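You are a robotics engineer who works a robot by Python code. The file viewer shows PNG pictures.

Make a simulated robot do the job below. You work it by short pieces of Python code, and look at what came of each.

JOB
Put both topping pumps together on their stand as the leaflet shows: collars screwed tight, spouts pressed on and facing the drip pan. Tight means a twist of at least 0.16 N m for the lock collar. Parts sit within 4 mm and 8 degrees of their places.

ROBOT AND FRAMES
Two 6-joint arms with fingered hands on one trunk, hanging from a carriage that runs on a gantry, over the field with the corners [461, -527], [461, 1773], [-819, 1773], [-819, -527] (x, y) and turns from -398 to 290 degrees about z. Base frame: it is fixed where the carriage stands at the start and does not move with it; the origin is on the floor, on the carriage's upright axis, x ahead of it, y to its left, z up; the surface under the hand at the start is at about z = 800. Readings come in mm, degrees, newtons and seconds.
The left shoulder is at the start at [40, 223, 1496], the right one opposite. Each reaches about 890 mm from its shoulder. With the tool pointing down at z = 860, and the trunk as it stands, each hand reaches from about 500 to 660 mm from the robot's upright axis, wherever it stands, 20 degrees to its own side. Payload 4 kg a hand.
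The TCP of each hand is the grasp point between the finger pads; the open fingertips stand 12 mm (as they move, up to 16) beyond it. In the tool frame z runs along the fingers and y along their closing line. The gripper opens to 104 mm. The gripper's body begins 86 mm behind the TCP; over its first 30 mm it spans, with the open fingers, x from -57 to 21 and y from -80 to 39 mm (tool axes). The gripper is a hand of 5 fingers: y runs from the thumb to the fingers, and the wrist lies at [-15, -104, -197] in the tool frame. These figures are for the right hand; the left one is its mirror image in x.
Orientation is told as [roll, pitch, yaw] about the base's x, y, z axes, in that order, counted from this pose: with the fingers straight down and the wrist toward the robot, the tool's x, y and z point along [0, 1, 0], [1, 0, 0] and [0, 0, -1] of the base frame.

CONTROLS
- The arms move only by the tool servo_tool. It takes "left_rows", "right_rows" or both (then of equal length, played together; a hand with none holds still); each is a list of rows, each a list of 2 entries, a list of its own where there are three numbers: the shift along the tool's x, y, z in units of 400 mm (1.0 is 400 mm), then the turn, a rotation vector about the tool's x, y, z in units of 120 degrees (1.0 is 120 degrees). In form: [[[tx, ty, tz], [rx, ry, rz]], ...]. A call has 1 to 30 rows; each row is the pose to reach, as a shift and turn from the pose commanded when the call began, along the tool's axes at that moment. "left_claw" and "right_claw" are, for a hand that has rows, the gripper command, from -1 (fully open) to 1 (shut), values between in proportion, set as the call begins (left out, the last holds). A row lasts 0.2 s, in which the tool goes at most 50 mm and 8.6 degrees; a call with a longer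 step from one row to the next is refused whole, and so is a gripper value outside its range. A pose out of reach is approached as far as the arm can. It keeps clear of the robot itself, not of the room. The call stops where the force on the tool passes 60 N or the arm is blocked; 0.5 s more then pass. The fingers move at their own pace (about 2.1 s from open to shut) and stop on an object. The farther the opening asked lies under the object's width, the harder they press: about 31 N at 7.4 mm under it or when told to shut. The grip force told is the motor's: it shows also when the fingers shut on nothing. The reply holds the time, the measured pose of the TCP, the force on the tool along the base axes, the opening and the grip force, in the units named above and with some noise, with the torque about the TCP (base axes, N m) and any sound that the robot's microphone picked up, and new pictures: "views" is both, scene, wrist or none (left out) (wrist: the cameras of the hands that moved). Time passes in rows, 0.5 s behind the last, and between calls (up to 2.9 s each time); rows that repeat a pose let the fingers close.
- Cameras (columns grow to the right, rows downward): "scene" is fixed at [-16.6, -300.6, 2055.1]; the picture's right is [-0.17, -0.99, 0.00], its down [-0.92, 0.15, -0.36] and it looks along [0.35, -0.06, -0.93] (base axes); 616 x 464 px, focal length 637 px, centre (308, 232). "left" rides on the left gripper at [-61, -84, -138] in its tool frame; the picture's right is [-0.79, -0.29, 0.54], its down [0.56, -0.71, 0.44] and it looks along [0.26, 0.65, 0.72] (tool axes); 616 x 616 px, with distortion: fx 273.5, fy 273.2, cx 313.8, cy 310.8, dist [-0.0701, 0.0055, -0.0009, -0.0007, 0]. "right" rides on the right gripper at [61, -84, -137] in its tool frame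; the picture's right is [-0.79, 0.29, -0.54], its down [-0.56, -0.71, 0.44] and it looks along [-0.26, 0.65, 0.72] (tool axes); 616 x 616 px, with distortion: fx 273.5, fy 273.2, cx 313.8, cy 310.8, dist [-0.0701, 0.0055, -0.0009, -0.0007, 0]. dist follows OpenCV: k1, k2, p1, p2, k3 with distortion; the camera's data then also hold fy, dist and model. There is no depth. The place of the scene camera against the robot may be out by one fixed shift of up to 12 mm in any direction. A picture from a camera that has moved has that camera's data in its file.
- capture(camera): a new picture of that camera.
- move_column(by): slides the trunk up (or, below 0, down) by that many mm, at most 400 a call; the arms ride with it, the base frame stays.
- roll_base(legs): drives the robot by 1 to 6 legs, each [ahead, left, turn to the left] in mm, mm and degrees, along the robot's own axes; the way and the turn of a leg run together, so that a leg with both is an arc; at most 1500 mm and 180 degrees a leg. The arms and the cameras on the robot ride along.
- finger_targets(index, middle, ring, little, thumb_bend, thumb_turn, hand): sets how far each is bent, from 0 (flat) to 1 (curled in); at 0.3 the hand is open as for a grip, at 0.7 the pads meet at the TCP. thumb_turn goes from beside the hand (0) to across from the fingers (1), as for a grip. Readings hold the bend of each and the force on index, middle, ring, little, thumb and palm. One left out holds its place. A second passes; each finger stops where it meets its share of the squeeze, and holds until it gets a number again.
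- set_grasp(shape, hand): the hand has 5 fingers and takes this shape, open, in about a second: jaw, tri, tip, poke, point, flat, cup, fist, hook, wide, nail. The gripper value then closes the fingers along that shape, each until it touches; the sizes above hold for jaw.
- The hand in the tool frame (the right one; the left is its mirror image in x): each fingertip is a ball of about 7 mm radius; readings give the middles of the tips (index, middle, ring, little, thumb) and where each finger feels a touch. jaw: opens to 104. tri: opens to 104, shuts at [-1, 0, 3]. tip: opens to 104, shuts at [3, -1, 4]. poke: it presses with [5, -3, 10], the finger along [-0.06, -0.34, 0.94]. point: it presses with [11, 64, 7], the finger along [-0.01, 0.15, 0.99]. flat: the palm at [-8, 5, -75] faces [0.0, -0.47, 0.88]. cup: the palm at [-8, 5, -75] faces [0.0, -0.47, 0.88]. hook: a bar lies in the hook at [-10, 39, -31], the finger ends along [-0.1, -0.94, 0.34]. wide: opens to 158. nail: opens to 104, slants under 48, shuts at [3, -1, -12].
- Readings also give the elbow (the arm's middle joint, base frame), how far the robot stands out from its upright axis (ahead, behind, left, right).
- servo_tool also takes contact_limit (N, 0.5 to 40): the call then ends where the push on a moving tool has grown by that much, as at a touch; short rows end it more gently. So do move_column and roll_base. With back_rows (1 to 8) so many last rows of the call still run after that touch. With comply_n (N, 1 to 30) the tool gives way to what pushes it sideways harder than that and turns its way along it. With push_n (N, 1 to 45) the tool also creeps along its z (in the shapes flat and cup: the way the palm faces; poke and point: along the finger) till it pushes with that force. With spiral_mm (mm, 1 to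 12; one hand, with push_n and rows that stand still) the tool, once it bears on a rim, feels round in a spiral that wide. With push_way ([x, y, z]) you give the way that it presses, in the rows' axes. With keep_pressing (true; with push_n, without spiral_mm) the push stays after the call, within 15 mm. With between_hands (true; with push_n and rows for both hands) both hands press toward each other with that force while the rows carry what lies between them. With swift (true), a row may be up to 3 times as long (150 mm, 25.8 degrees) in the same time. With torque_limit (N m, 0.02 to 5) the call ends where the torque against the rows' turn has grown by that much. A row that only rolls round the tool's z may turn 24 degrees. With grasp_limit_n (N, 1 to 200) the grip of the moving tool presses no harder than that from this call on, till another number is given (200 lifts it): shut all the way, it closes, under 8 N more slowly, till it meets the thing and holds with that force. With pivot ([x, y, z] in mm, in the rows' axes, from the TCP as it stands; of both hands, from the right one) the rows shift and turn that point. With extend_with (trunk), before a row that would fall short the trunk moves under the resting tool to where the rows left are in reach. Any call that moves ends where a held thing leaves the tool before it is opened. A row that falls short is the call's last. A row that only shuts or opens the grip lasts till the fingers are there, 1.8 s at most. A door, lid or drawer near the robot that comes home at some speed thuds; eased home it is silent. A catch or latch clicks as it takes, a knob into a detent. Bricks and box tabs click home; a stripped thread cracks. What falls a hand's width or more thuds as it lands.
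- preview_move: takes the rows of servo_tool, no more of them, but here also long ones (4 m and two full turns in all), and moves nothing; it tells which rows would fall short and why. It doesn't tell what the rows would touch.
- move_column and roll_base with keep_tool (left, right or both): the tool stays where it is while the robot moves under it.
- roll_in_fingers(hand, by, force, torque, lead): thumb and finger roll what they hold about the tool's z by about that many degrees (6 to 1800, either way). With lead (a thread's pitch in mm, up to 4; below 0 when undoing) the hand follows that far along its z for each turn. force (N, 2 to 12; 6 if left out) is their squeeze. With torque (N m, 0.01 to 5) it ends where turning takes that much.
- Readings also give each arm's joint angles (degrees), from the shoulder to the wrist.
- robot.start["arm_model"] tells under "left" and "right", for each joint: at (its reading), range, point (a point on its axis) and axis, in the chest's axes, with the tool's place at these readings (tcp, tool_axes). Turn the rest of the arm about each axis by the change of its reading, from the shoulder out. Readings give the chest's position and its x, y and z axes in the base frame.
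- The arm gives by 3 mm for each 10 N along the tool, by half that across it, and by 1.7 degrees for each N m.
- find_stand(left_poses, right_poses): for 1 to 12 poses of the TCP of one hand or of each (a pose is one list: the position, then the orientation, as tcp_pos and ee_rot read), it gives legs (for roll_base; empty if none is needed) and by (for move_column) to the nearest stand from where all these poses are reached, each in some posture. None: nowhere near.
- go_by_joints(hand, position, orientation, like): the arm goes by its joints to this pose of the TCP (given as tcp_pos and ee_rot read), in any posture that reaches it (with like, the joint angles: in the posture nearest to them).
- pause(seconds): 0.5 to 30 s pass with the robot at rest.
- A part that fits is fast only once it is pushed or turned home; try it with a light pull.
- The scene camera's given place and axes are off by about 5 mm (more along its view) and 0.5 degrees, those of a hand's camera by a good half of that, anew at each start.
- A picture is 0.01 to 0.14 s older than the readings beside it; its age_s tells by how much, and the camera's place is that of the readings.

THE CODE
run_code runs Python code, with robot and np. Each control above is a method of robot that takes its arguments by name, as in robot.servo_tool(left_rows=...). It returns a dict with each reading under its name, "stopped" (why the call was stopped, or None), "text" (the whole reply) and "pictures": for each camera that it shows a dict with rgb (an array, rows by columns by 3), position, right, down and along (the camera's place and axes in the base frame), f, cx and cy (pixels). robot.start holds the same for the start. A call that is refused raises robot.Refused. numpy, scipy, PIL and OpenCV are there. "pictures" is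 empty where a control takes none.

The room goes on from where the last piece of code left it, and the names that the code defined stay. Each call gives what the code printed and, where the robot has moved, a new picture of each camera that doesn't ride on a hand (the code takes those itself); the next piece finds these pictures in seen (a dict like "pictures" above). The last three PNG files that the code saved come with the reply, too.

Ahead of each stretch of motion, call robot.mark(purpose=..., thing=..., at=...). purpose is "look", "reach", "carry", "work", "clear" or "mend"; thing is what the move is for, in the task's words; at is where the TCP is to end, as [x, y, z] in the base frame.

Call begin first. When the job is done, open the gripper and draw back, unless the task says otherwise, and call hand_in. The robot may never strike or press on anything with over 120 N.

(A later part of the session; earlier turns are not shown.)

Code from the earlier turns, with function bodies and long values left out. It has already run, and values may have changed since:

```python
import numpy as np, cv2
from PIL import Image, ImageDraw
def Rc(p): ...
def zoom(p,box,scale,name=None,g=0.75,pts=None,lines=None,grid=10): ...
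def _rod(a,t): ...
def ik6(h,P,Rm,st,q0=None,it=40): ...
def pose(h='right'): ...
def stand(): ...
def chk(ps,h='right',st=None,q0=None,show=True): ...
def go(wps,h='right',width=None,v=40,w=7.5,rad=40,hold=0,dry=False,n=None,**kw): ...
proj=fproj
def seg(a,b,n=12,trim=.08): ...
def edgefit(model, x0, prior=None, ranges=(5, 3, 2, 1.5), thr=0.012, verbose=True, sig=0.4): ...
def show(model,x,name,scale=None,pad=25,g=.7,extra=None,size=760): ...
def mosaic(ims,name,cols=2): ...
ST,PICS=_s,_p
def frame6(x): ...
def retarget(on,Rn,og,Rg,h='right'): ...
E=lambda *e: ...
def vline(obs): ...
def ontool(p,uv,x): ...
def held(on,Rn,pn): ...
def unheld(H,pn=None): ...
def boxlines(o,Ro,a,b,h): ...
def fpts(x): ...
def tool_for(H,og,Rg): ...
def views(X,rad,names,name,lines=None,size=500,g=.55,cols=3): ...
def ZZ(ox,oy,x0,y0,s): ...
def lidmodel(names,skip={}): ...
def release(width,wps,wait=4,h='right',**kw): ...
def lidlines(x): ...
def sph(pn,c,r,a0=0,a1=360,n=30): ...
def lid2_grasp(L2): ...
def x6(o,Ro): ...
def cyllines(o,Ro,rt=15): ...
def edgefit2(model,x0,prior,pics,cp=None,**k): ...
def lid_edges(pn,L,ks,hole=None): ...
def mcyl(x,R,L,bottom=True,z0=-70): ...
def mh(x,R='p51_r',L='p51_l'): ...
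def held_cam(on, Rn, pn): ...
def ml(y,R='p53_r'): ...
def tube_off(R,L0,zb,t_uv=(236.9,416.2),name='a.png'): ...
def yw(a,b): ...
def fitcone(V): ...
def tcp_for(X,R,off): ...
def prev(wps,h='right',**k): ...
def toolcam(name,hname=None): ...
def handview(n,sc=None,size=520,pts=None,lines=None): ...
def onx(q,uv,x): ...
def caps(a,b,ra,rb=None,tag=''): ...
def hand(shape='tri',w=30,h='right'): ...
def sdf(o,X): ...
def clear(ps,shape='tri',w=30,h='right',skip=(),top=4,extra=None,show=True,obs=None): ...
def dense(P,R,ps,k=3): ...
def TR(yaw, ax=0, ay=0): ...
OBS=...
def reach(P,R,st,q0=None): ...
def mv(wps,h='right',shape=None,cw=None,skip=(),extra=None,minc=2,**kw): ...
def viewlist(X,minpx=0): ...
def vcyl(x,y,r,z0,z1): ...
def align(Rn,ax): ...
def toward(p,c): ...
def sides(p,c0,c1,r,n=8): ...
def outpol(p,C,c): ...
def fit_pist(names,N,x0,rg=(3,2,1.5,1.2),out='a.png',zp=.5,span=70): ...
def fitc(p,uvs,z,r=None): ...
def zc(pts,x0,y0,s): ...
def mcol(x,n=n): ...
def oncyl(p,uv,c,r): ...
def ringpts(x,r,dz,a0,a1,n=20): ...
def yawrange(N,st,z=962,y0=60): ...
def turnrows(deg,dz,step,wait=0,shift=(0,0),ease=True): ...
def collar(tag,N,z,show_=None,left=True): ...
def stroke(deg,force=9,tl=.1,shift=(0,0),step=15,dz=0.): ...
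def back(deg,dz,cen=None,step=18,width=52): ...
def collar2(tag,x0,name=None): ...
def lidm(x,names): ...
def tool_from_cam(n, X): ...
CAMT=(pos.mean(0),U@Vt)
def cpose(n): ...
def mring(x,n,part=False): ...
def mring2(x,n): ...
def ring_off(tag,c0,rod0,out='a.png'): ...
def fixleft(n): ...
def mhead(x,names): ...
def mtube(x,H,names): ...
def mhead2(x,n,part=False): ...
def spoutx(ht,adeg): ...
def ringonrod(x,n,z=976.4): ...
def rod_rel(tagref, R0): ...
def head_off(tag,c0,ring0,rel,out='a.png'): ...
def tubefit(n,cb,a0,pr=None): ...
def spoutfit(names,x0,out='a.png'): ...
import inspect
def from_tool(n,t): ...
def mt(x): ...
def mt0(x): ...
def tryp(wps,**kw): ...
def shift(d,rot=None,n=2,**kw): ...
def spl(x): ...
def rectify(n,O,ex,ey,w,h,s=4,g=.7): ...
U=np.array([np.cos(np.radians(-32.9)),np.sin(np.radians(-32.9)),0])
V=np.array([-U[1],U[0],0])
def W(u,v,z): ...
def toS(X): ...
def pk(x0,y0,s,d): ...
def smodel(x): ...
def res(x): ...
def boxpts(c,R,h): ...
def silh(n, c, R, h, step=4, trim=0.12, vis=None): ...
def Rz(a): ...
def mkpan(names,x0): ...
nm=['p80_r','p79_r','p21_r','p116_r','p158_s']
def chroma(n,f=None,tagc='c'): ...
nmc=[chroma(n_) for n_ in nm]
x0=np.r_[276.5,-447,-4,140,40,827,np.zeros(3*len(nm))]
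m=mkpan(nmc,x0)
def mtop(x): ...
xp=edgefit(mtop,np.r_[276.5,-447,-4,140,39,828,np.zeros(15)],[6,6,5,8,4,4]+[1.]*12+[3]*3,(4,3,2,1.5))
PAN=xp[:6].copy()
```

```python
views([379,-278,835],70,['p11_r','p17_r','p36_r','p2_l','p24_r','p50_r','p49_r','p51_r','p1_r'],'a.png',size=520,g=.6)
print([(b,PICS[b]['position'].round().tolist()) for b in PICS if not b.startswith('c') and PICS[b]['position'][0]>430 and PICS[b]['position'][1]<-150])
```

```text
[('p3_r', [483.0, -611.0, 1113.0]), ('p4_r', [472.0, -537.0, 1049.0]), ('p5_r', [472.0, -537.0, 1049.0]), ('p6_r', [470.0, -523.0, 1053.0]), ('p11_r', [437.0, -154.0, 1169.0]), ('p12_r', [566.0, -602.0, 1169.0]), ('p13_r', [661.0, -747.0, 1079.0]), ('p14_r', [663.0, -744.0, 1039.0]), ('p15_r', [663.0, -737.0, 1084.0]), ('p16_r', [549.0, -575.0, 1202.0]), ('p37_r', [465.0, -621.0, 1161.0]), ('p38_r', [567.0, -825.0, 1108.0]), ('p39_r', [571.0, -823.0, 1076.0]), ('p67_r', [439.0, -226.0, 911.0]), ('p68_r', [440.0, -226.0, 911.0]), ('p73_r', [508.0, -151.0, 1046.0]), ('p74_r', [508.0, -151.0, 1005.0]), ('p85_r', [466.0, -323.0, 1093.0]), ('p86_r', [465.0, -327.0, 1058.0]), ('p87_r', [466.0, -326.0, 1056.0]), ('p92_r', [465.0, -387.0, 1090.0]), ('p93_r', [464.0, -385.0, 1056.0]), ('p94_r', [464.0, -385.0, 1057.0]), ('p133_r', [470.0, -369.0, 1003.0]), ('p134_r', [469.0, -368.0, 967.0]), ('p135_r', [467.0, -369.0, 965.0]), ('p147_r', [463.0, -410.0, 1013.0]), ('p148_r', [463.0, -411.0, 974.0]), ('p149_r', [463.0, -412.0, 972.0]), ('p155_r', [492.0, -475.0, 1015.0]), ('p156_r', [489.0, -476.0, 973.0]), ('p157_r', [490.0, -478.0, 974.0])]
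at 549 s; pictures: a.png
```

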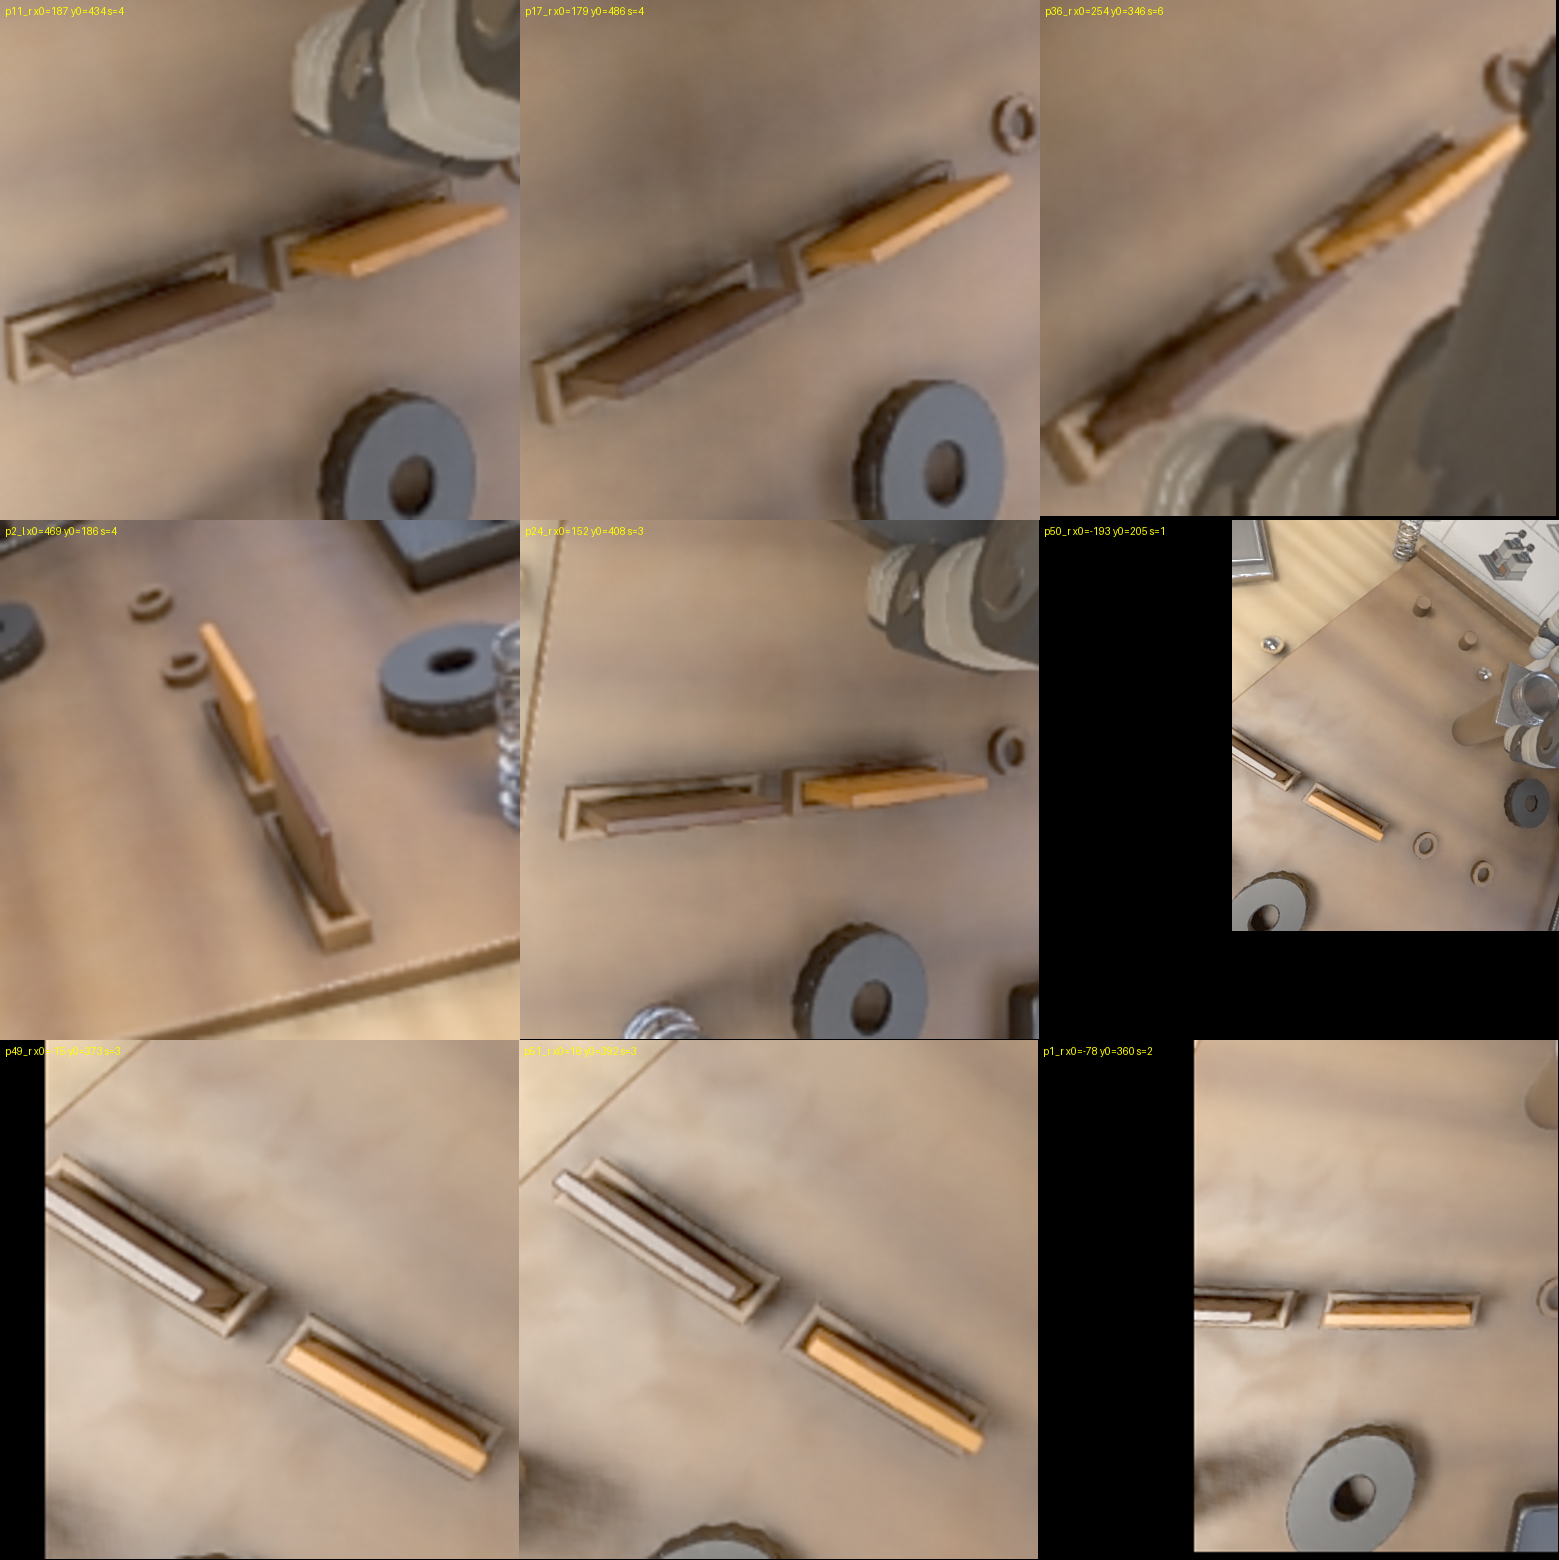

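```python
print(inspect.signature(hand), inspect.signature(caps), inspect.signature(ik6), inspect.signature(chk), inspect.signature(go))
Hm=hand('tip',50)
from collections import OrderedDict
dd=OrderedDict()
for c,r_,nm_ in Hm: dd.setdefault(nm_,[]).append((np.round(c).tolist(),r_))
for a,b in dd.items(): print(a,len(b),b)
print(CAMT)
```

```text
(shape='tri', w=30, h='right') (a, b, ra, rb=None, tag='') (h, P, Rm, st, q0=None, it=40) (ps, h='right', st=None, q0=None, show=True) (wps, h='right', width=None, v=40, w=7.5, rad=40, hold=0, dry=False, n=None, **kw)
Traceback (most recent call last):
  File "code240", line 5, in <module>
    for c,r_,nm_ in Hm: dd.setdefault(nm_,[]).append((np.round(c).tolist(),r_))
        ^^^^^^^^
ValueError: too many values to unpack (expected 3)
at 549 s; pictures: none, as the robot has not moved
```

```python
def handlines(P,R,shape,w,p):
    L=[]
    for c,r_,nm_ in hand(shape,w):
        X=P+R@np.array(c); d=X-p['position']; d/=np.linalg.norm(d); a=np.cross(d,[0,0,1.]); a/=np.linalg.norm(a); b=np.cross(d,a)
        t=np.linspace(0,2*np.pi,24); L.append(X+r_*(np.cos(t)[:,None]*a+np.sin(t)[:,None]*b))
    return L
ls=[n_ for n_ in PICS if n_.endswith('_l') and not n_.startswith('c')]
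print([(n_, PICS[n_[:-1]+'r']['tcp'][0].round().tolist() if n_[:-1]+'r' in PICS and PICS[n_[:-1]+'r'].get('tcp') is not None else None) for n_ in ls][:8], len(ls))
print(PICS['p161_r']['tcp'])
zoom(PICS['p161_l'],(0,0,616,616),2,name='a.png',g=.6,grid=0)
```

```text
[('p0_l', [328.0, -372.0, 1091.0]), ('p1_l', [450.0, -410.0, 1009.0]), ('p2_l', [472.0, -516.0, 1010.0]), ('p3_l', [474.0, -713.0, 973.0]), ('p4_l', [466.0, -639.0, 909.0]), ('p5_l', [466.0, -639.0, 909.0]), ('p7_l', [440.0, -559.0, 1069.0]), ('p8_l', [452.0, -256.0, 1068.0])] 116
(array([ 389.5,  -22.7, 1022.7]), array([[-0.8,  0.6, -0. ],
       [ 0.6,  0.8,  0. ],
       [ 0. ,  0. , -1. ]]))
at 549 s; pictures: a.png
```

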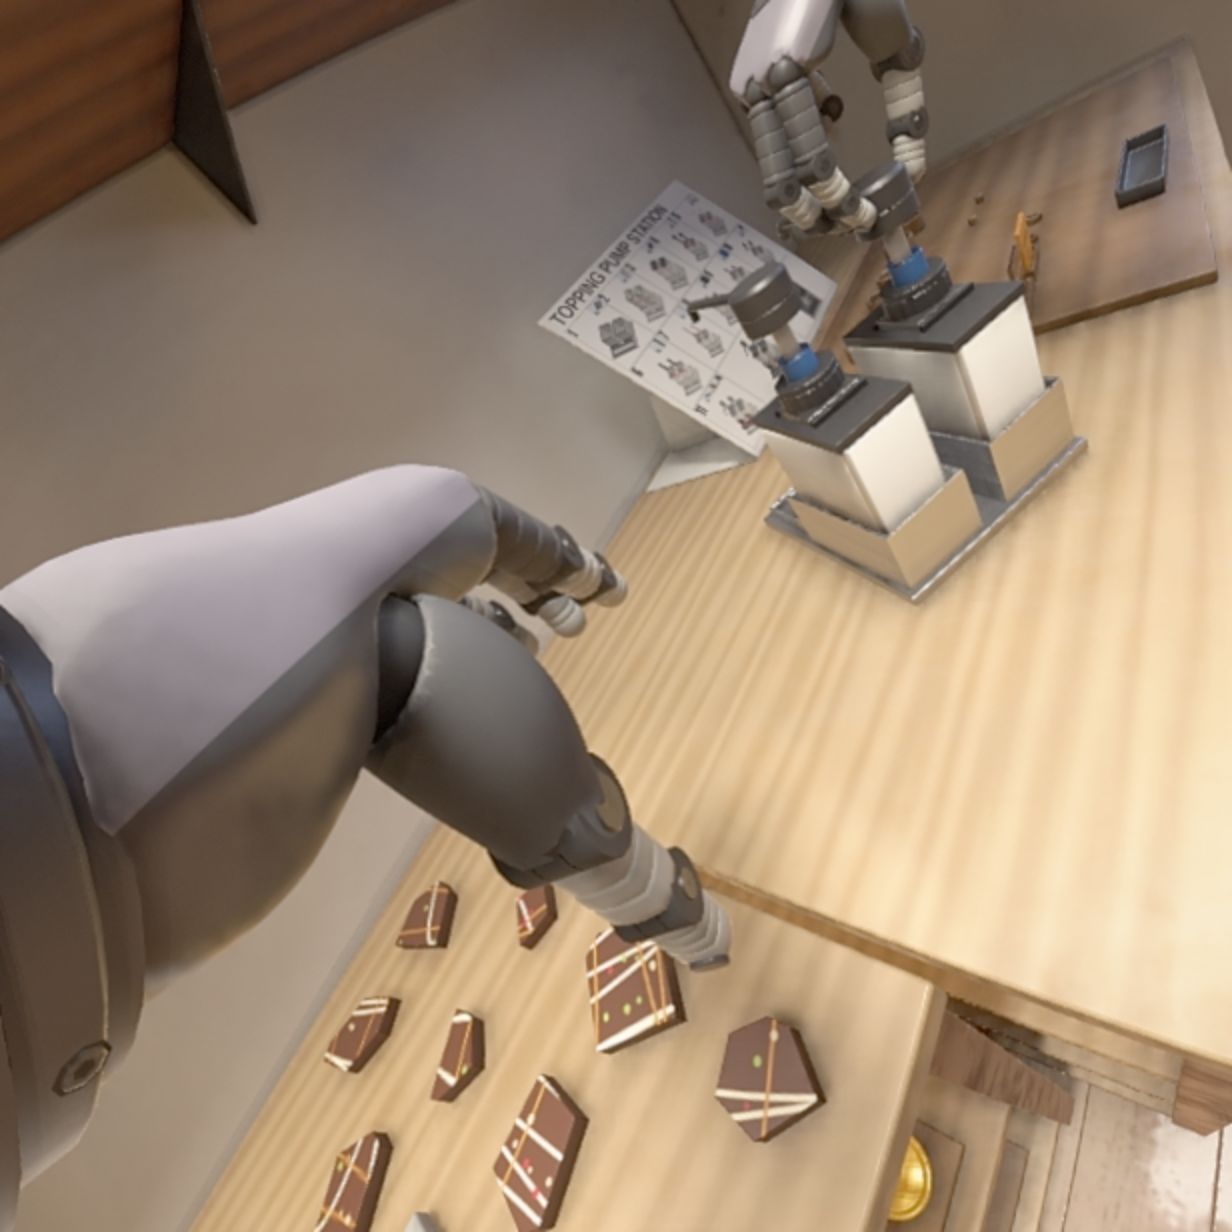

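```python
Hm=hand('tip',50); print(type(Hm),len(Hm),[getattr(a,'shape',len(a)) for a in Hm])
dd=OrderedDict()
for c,r_,nm_ in zip(*Hm): dd.setdefault(nm_,[]).append((np.round(c).tolist(),round(float(r_),1)))
for a,b in dd.items(): print(a,len(b),b)
print(CAMT)
import types
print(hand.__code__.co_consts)
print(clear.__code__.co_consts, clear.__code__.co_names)
```

```text
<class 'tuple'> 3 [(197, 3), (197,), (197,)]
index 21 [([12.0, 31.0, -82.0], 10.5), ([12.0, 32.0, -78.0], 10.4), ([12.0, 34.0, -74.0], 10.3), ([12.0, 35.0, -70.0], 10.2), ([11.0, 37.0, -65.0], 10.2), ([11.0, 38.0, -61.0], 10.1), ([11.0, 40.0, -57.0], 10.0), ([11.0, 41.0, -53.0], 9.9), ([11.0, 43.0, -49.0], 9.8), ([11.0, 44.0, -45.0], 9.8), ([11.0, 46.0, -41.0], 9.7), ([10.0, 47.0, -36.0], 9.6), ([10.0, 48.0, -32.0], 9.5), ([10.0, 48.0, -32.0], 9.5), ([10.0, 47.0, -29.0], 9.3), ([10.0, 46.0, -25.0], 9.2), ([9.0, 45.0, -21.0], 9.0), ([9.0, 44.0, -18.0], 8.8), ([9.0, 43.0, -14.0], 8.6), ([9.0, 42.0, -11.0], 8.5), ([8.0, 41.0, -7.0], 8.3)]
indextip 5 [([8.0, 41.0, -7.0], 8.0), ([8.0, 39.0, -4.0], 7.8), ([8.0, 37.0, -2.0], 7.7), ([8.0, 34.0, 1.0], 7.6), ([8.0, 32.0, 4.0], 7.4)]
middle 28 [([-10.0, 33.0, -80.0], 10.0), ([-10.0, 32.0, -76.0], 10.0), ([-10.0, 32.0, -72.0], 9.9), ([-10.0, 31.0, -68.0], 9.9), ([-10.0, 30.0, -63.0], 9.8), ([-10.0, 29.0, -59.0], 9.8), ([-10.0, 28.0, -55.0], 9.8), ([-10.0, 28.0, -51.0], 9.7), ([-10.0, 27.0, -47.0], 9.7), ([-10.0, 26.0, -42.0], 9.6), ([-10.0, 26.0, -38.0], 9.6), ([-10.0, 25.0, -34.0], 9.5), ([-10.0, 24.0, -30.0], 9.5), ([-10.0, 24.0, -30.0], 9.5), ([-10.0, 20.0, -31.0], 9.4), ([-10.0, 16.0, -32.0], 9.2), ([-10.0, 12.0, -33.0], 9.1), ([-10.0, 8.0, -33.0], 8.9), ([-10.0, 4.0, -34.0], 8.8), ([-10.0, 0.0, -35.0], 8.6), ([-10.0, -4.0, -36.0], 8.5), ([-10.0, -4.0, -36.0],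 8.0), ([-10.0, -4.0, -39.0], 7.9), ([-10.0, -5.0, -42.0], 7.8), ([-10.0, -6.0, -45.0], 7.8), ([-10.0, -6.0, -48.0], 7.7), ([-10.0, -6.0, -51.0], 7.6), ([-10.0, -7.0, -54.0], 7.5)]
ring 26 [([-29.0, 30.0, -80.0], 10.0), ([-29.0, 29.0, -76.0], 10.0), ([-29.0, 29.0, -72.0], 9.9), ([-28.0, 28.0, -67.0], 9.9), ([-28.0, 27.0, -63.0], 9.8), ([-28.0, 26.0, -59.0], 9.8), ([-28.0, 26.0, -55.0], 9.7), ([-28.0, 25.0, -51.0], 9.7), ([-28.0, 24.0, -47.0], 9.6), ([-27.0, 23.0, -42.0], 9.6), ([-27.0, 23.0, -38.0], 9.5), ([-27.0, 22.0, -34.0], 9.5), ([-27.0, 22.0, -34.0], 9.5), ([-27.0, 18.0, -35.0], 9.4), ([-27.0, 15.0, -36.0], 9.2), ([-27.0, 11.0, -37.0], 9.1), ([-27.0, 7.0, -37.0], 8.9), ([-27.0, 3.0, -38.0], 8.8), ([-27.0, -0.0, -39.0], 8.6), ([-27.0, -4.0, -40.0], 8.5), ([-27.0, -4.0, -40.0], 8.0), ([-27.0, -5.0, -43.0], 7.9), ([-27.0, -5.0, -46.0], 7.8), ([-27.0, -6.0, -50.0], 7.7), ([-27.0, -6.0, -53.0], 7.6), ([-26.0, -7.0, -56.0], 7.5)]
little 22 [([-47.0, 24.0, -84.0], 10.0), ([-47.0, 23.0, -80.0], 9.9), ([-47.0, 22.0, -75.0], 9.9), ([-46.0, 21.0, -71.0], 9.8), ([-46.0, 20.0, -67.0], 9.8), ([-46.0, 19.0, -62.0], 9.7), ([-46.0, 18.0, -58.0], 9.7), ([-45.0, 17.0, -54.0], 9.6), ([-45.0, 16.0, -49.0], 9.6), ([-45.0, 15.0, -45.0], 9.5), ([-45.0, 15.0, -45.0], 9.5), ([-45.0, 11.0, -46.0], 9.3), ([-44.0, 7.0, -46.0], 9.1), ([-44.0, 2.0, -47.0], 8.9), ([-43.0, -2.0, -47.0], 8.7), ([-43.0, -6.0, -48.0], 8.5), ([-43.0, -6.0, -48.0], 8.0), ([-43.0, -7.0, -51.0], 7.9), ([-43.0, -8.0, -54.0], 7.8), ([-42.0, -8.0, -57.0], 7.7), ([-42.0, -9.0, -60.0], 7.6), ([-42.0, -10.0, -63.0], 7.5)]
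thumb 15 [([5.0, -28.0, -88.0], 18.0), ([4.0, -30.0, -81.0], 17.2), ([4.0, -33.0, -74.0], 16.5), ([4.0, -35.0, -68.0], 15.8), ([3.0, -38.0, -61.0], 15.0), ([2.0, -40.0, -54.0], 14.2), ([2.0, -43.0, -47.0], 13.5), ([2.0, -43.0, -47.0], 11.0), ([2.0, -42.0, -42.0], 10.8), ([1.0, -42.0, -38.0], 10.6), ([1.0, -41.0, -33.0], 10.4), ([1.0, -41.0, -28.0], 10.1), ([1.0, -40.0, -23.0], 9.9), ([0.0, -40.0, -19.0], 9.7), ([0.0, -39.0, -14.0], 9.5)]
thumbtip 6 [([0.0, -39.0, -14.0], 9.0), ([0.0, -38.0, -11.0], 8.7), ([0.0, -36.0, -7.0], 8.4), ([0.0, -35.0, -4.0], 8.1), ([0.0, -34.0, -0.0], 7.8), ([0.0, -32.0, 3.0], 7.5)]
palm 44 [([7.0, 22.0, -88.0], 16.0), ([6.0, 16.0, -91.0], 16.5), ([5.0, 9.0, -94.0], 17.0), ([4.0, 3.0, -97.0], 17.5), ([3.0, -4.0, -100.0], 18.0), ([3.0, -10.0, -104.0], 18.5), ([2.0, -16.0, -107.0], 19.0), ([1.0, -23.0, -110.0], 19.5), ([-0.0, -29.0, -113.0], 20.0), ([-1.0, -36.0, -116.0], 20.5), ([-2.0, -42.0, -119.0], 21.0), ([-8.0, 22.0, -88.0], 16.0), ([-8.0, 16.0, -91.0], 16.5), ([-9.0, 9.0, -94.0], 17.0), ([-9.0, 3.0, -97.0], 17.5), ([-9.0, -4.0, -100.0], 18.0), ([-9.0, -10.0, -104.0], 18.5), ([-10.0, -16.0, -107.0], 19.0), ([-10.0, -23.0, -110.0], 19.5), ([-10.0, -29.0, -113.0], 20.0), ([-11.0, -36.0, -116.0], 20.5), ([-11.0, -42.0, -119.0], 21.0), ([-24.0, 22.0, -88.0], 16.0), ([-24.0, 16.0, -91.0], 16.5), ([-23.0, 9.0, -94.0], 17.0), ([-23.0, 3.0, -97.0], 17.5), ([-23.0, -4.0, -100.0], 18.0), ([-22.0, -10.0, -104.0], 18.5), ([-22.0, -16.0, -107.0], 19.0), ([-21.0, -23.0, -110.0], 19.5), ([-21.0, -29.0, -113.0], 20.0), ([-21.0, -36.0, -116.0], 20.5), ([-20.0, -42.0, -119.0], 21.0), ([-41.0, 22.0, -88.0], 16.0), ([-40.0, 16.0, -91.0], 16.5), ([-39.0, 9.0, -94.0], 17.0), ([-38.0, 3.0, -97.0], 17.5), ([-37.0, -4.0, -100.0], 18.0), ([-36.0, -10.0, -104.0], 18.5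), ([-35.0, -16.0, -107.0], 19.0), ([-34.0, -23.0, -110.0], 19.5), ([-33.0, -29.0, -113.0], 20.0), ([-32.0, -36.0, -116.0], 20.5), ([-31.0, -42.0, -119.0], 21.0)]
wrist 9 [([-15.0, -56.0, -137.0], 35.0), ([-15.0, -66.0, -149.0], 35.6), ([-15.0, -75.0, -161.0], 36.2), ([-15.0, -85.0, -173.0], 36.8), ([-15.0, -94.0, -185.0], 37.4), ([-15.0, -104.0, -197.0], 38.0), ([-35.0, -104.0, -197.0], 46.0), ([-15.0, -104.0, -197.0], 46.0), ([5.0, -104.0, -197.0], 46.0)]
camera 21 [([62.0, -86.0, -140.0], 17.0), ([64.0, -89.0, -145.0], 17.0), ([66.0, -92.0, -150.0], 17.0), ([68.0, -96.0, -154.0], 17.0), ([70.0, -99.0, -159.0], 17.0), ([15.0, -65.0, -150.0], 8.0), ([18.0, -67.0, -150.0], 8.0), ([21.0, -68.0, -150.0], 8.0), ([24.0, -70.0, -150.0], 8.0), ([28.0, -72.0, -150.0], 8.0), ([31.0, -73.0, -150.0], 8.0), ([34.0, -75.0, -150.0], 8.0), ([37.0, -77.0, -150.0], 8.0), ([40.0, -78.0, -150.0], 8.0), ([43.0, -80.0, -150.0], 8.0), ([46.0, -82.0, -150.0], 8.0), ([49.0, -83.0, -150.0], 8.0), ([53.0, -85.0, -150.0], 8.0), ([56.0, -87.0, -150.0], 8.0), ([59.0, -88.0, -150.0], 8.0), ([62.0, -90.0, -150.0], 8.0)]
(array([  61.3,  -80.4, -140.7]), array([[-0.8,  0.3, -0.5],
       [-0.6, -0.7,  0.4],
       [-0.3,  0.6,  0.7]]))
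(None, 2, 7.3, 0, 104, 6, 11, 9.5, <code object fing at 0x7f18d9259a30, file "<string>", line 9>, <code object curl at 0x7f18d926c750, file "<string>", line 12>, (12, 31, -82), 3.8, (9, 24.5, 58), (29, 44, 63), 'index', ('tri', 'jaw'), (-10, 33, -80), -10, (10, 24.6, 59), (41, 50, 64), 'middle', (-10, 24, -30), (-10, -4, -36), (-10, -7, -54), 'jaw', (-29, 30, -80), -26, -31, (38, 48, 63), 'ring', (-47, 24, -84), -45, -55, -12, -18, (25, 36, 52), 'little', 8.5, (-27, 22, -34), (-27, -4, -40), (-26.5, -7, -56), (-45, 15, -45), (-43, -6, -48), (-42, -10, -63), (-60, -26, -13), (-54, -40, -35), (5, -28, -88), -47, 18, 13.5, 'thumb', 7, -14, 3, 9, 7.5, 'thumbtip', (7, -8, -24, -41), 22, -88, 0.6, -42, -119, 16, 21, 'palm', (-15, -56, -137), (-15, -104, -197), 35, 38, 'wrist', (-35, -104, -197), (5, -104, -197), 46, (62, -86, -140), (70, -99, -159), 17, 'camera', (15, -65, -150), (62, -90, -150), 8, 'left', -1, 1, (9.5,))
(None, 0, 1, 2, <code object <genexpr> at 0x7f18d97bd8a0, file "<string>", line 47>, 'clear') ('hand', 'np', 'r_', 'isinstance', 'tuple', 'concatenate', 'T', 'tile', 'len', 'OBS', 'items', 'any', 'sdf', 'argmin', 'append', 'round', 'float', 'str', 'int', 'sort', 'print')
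at 549 s; pictures: none, as the robot has not moved
```

```python
def handlines(P,R,shape,w,p,only=('camera','wrist')):
    L=[]
    for c,r_,nm_ in zip(*hand(shape,w)):
        if nm_ not in only or r_<10: continue
        X=P+R@np.array(c); d=X-p['position']; d/=np.linalg.norm(d); a=np.cross(d,[0,0,1.]); a/=np.linalg.norm(a); b=np.cross(d,a)
        t=np.linspace(0,2*np.pi,24); L.append(X+r_*(np.cos(t)[:,None]*a+np.sin(t)[:,None]*b))
    return L
cand=[]
for n_ in ls+[a for a in PICS if a.endswith('_s') and not a.startswith('c')]:
    nr=n_[:-1]+'r'
    if nr not in PICS or PICS[nr].get('tcp') is None: continue
    P,R=PICS[nr]['tcp']; X=P+R@[61,-84,-140]; p=PICS[n_]; uv=proj(p,X); c=(X-p['position'])@Rc(p).T
    if c[2]>50 and 25<uv[0]<590 and 25<uv[1]<(590 if n_[-1]=='l' else 440):
        v=R.T@(p['position']-X); cand.append((round(np.linalg.norm(v)/p['f'],2),n_,(v/np.linalg.norm(v)).round(1).tolist()))
print(sorted(cand)[:60])
```

```text
[(np.float64(1.27), 'p9_l', [0.8, 0.6, -0.1]), (np.float64(1.29), 'p64_l', [0.8, 0.6, -0.1]), (np.float64(1.32), 'p10_l', [0.7, 0.6, -0.3]), (np.float64(1.36), 'p0_s', [0.0, -0.3, -1.0]), (np.float64(1.36), 'p25_l', [0.7, 0.7, -0.2]), (np.float64(1.37), 'p27_l', [0.7, 0.7, -0.2]), (np.float64(1.37), 'p47_l', [0.7, 0.7, -0.1]), (np.float64(1.37), 'p48_l', [0.7, 0.7, -0.2]), (np.float64(1.38), 'p26_l', [0.7, 0.7, -0.2]), (np.float64(1.43), 'p34_l', [0.6, -0.8, -0.1]), (np.float64(1.44), 'p35_l', [0.5, -0.8, -0.2]), (np.float64(1.47), 'p162_s', [0.1, -0.4, -0.9]), (np.float64(1.51), 'p158_s', [0.1, -0.4, -0.9]), (np.float64(1.53), 'p132_s', [-0.1, -0.4, -0.9]), (np.float64(1.57), 'p150_s', [0.4, -0.3, -0.9]), (np.float64(1.57), 'p1_s', [-0.1, -0.4, -0.9]), (np.float64(1.59), 'p20_s', [-0.4, -0.1, -0.9]), (np.float64(1.61), 'p113_l',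 [0.1, 1.0, -0.0]), (np.float64(1.61), 'p145_s', [-0.0, -0.4, -0.9]), (np.float64(1.61), 'p36_s', [-0.5, -0.0, -0.9]), (np.float64(1.62), 'p72_s', [-0.1, -0.4, -0.9]), (np.float64(1.65), 'p9_s', [0.1, -0.4, -0.9]), (np.float64(1.68), 'p106_l', [-0.2, 1.0, -0.0]), (np.float64(1.74), 'p3_s', [-0.2, -0.5, -0.8]), (np.float64(1.8), 'p4_s', [-0.2, -0.4, -0.9]), (np.float64(1.85), 'p19_l', [0.4, 0.9, -0.0]), (np.float64(1.96), 'p60_l', [1.0, 0.0, -0.3]), (np.float64(1.99), 'p13_s', [-0.6, -0.2, -0.8]), (np.float64(2.26), 'p66_l', [0.7, -0.2, -0.7]), (np.float64(2.27), 'p4_l', [0.5, -0.8, -0.2]), (np.float64(2.27), 'p5_l', [0.5, -0.8, -0.2]), (np.float64(2.51), 'p3_l', [0.5, -0.9, -0.1]), (np.float64(2.83), 'p133_l', [0.7, -0.7, -0.1]), (np.float64(2.95), 'p147_l', [0.3, -0.9, -0.1]), (np.float64(3.21), 'p155_l', [-0.1, -1.0, -0.1])]
at 549 s; pictures: none, as the robot has not moved
```

```python
ims=[]
for n_ in ['p9_l','p10_l','p34_l','p113_l','p19_l','p60_l','p20_s','p0_s','p162_s']:
    P,R=PICS[n_[:-1]+'r']['tcp']; p=PICS[n_]; X=P+R@[20,-70,-140]; c=proj(p,X); rr=int(130/ (np.linalg.norm(X-p['position'])/p['f'])*1.1); sc=max(1,round(260/rr)); rr=260//sc
    L=handlines(P,R,'tip',50,p); L=[L[0],L[3],L[6],L[8],L[9],L[-1]]
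    im=zoom(p,(int(c[0]-rr),int(c[1]-rr),int(c[0]+rr),int(c[1]+rr)),sc,g=.6,grid=0,lines=L); ImageDraw.Draw(im).text((5,5),n_,fill=(255,255,0)); ims.append(im)
mosaic(ims,'a.png',3)
```

```text
at 549 s; pictures: a.png
```

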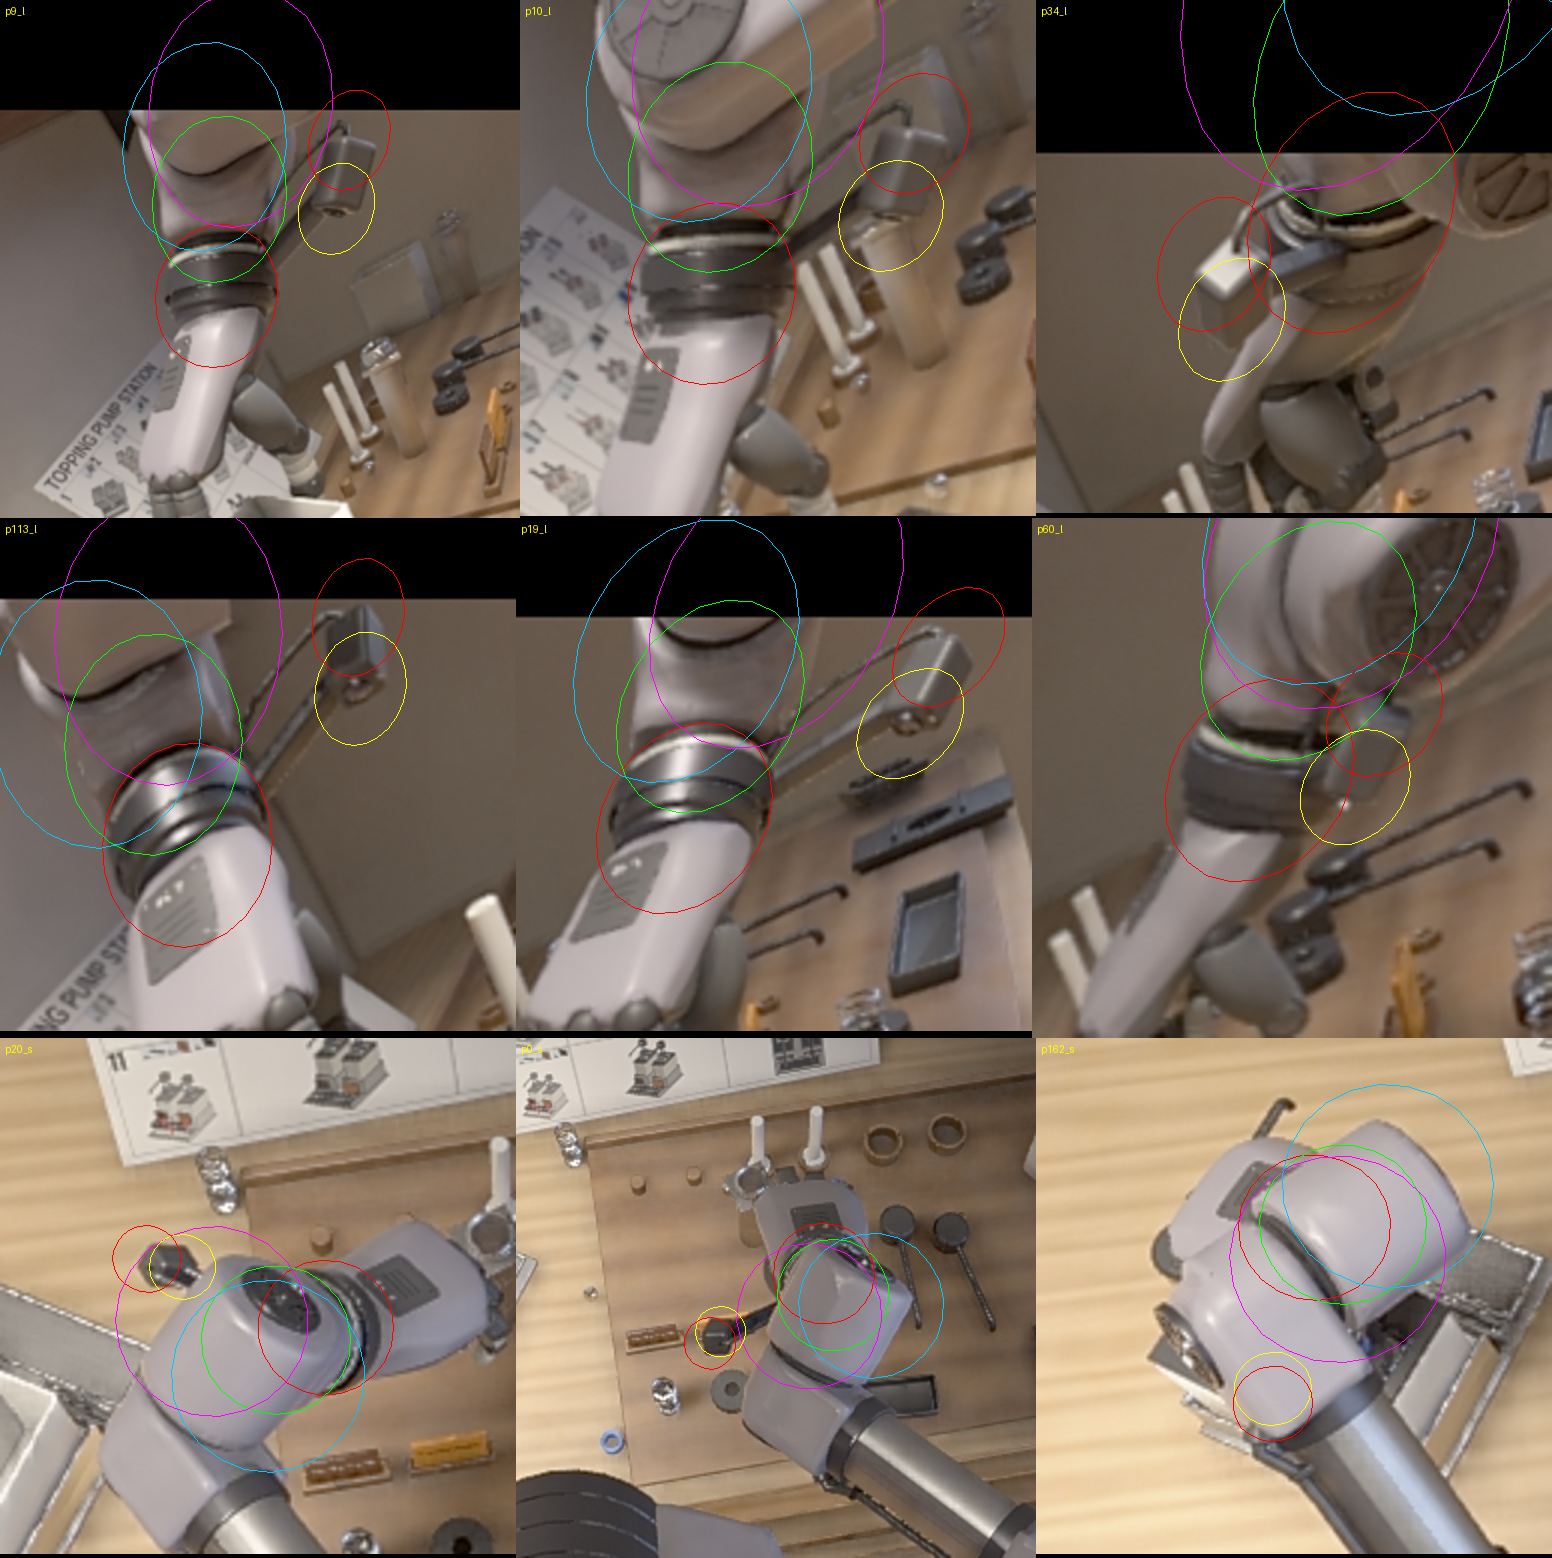

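```python
am=robot.start['arm_model']['right']; 
import json; print(json.dumps(am,default=lambda a:np.array(a).tolist())[:1500])
st=stand(); print(st)
P0,R0=pose(); q,e,m,pts=ik6('right',P0,R0,st,np.array([-6,8,129,25,-89,-23.])); print(q,e,m); print(np.array(pts)); print((np.array(pts)-P0)@R0)
print(ST['r']['right_joint_angles'], ST['r']['left_joint_angles'], ST['r']['left_tcp_pos'], ST['r']['left_ee_rot'], ST['r']['left_elbow'])
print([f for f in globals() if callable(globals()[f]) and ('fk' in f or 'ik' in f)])
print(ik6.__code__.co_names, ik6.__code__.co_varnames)
```

```text
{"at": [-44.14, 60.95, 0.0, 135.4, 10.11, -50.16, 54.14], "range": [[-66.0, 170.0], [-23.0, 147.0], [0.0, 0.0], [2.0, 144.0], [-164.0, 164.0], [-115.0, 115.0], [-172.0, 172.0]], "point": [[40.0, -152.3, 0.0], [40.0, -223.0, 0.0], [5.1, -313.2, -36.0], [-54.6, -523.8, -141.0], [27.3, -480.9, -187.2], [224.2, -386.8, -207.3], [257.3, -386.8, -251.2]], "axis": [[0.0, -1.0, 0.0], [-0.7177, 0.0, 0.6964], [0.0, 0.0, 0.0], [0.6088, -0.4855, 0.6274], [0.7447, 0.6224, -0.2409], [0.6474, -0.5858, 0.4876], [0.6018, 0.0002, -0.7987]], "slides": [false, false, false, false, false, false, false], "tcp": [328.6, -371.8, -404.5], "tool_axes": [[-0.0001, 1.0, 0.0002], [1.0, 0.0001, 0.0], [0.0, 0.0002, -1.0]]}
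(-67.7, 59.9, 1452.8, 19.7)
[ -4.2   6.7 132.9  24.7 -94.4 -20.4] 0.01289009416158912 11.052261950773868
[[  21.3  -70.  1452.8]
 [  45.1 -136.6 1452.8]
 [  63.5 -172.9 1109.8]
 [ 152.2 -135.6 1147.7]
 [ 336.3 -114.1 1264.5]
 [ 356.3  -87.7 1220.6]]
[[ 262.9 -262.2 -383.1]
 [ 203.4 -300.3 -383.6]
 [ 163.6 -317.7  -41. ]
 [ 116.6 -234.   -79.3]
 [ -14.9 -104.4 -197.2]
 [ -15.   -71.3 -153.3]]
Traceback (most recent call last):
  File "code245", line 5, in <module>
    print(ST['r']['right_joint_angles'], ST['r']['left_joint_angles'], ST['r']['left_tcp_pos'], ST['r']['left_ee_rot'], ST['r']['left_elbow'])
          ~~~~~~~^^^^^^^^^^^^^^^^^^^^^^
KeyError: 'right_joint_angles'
at 549 s; pictures: none, as the robot has not moved
```

```python
print(list(ST['r'].keys()))
def armfk(h,q6,st):
    am=robot.start['arm_model'][h]; idx=[0,1,3,4,5,6]
    Rb=Rz(st[3]); ob=np.array(st[:3]); R=np.eye(3); t=np.zeros(3); Ps=[];As=[]
    for a,i in zip(q6,idx):
        p=np.array(am['point'][i]); ax=np.array(am['axis'][i]); ax=ax/np.linalg.norm(ax)
        Ps.append(ob+Rb@(R@p+t)); As.append(Rb@R@ax)
        Ri=_rod(ax,np.radians(a-am['at'][i])); t=t+R@(p-Ri@p); R=R@Ri
    return np.array(Ps),np.array(As),ob+Rb@(R@np.array(am['tcp'])+t)
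def armsph(h,q6,st):
    Ps,As,T=armfk(h,q6,st)
    Pf=Ps[3]+As[3]*((Ps[4]-Ps[3])@As[3]); d=Ps[4]-Pf; d/=np.linalg.norm(d)
    S=[]
    def cp(a,b,r,tg,n=6):
        for s in np.linspace(0,1,n): S.append((a+(b-a)*s,r,tg))
    cp(Pf-d*8,Ps[4]+d*12,44,'wristbody',4)
    cp(Ps[3],Pf,38,'forearm',8)
    cp(Ps[2],Ps[3],55,'elbow',3)
    cp(Ps[1],Ps[2],55,'upper',8)
    return S
Ps,As,T=armfk('right',q,st); print(Ps,T,P0)
def sphlines(S,p):
    L=[]
    for X,r_,tg in S:
        d=X-p['position']; d/=np.linalg.norm(d); a=np.cross(d,[0,0,1.]); a/=np.linalg.norm(a); b=np.cross(d,a)
        t=np.linspace(0,2*np.pi,24); L.append(X+r_*(np.cos(t)[:,None]*a+np.sin(t)[:,None]*b))
    return L
zoom(PICS['p162_s'],(0,160,320,464),4,name='a.png',g=.7,grid=0,lines=sphlines(armsph('right',q,st),PICS['p162_s']))
```

```text
['stopped', 'text', 'time', 'left_tcp_pos', 'left_ee_rot', 'left_contact_force', 'left_wrist_torque', 'left_gripper_width', 'left_gripper_force', 'left_shape', 'left_bend', 'left_finger forces', 'left_fingertips', 'left_joint angles', 'left_elbow', 'right_tcp_pos', 'right_ee_rot', 'right_contact_force', 'right_wrist_torque', 'right_gripper_width', 'right_gripper_force', 'right_shape', 'right_bend', 'right_finger forces', 'right_fingertips', 'right_joint angles', 'right_elbow', "right joints allow a turn about the tool's z of", 'trunk travel left (down, up)', 'robot x, y, heading', 'stands out', 'chest position', 'chest axes', 'pictures']
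[[  21.3  -70.  1452.8]
 [  45.1 -136.6 1452.8]
 [  63.5 -172.9 1109.8]
 [ 152.2 -135.6 1147.7]
 [ 336.3 -114.1 1264.5]
 [ 356.3  -87.7 1220.6]] [ 387.   -21.3 1067.4] [ 387.   -21.3 1067.4]
at 549 s; pictures: a.png
```

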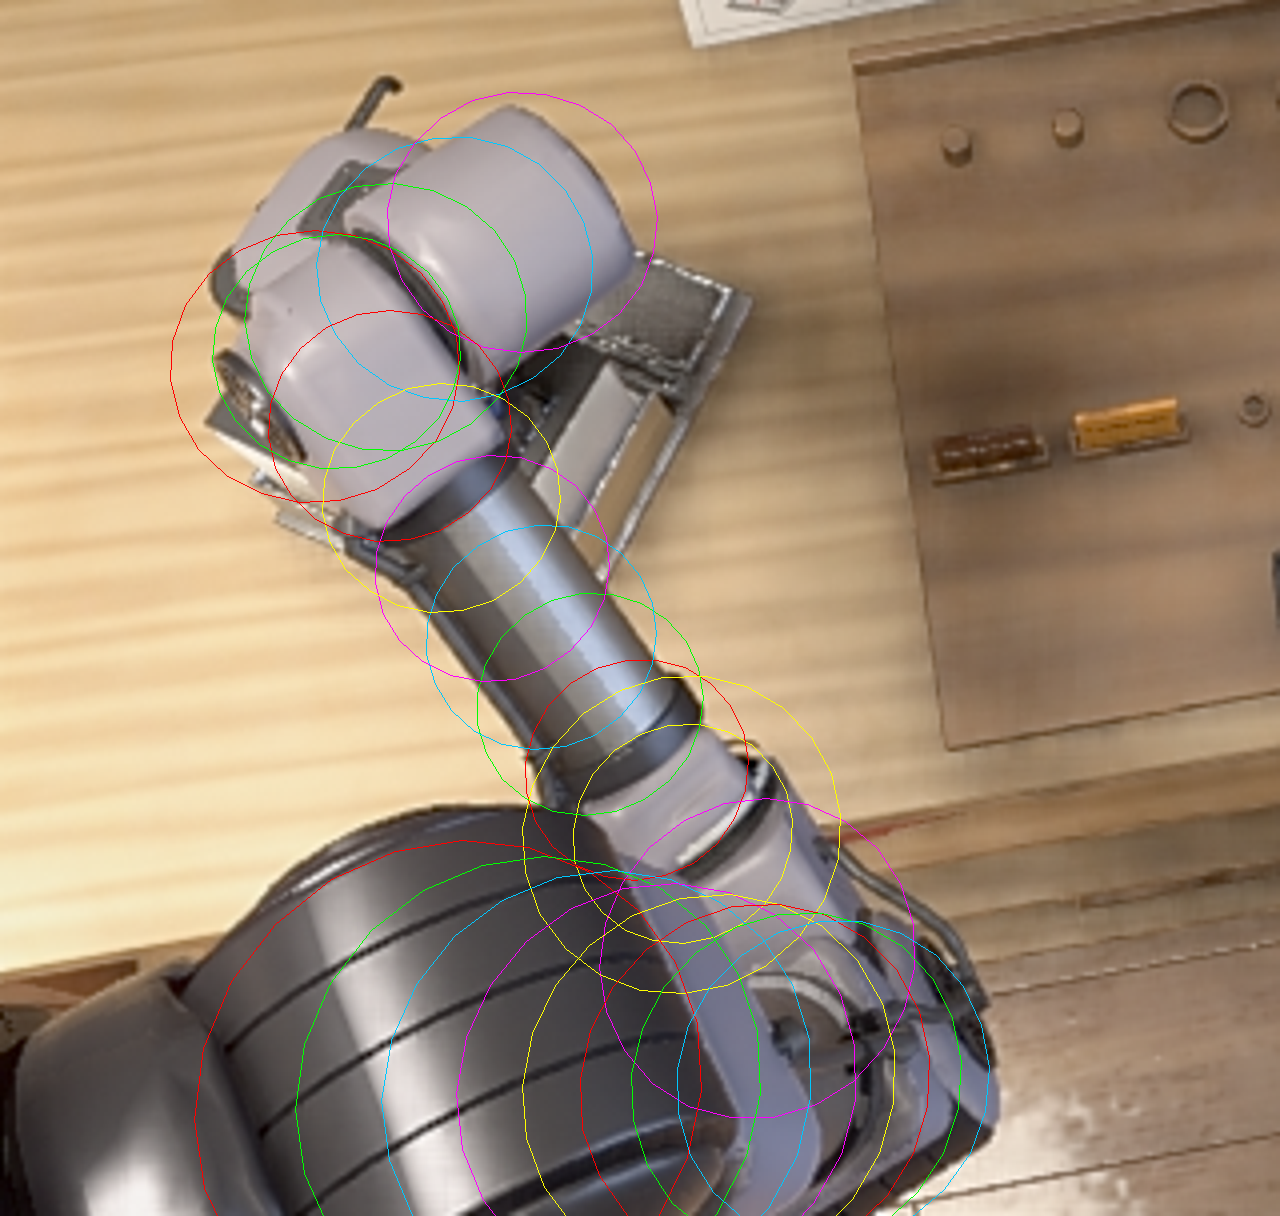

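```python
def wbox(u,v,a,b,z0,z1): X=W(u,v,0); return ('box',X[0],X[1],a,b,-32.9,z0,z1)
OBS['wells']=wbox(0,0,118.5,160.4,802,864.2)
OBS['plate']=wbox(36,0,203,170,800,812.2)
OBS['slotN']=wbox(77.4,-46.3,10.8,57.6,810,824.8); OBS['slotF']=wbox(77.4,46.3,10.8,57.6,810,824.8)
OBS['rimB']=wbox(88.5,0,2.4,148,810,817.8); OBS['rimF']=wbox(134.2,0,2.4,148,810,817.8)
OBS['rimN']=wbox(111.3,-72.8,48,2.4,810,817.8); OBS['rimL']=wbox(111.3,72.8,48,2.4,810,817.8)
OBS['jarL']=('box',444.2,50.3,113,62,-35,812,940); OBS['jarR']=('box',392.4,-25.9,113,62,-35,812,940)
for nm_ in ('tubeL','tipL','tubeR','tipR'): print(nm_,toS(OBS[nm_][1]),toS(OBS[nm_][2]))
OBS['tipL']=('cap',OBS['tipL'][1],OBS['tipL'][1]-[0,0,11],4.5); OBS['tipR']=('cap',OBS['tipR'][1],OBS['tipR'][1]-[0,0,11],4.5)
PANS=wbox(111.3,0,40,138,812,828.5)
def clr(P,R,shape,w,obs,top=4,only=None):
    C,r_,tg=hand(shape,w); X=P+C@R.T; out=[]
    for a,o in obs.items():
        d=sdf(o,X)-r_; i=int(np.argmin(d)); out.append((round(float(d[i]),1),a,str(tg[i])))
    return sorted(out)[:top]
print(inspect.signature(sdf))
PC=np.array([3.9,-.3,3.5]); PD=np.array([8,64,.6]); PD/=np.linalg.norm(PD)
def labR(nrm,th,ph):
    # tool axes for a pinch across the label's length; nrm: the text's normal
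    up=np.array([0,0,1.]); l=np.cross(up,nrm)
    ex=np.cross(PD,[0,0,1.]); ex/=np.linalg.norm(ex); B=np.c_[ex,PD,np.cross(ex,PD)]
    A=np.c_[-nrm,l,-up]
    A=_rod(nrm,np.radians(ph))@_rod(l,np.radians(th))@A
    return A@B.T
R=labR(U,35,10); print(toS(W(77,46,844)+R@[61,-84,-137]),toS(W(77,46,844)+R@[-15,-104,-197]),(R@PD)@np.c_[U,V,[0,0,1]])
```

```text
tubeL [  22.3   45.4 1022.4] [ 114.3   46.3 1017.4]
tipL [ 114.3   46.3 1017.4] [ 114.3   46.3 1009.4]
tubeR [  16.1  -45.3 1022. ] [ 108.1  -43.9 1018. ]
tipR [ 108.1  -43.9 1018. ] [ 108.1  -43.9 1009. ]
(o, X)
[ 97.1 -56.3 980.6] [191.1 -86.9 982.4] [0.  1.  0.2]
at 549 s; pictures: none, as the robot has not moved
```

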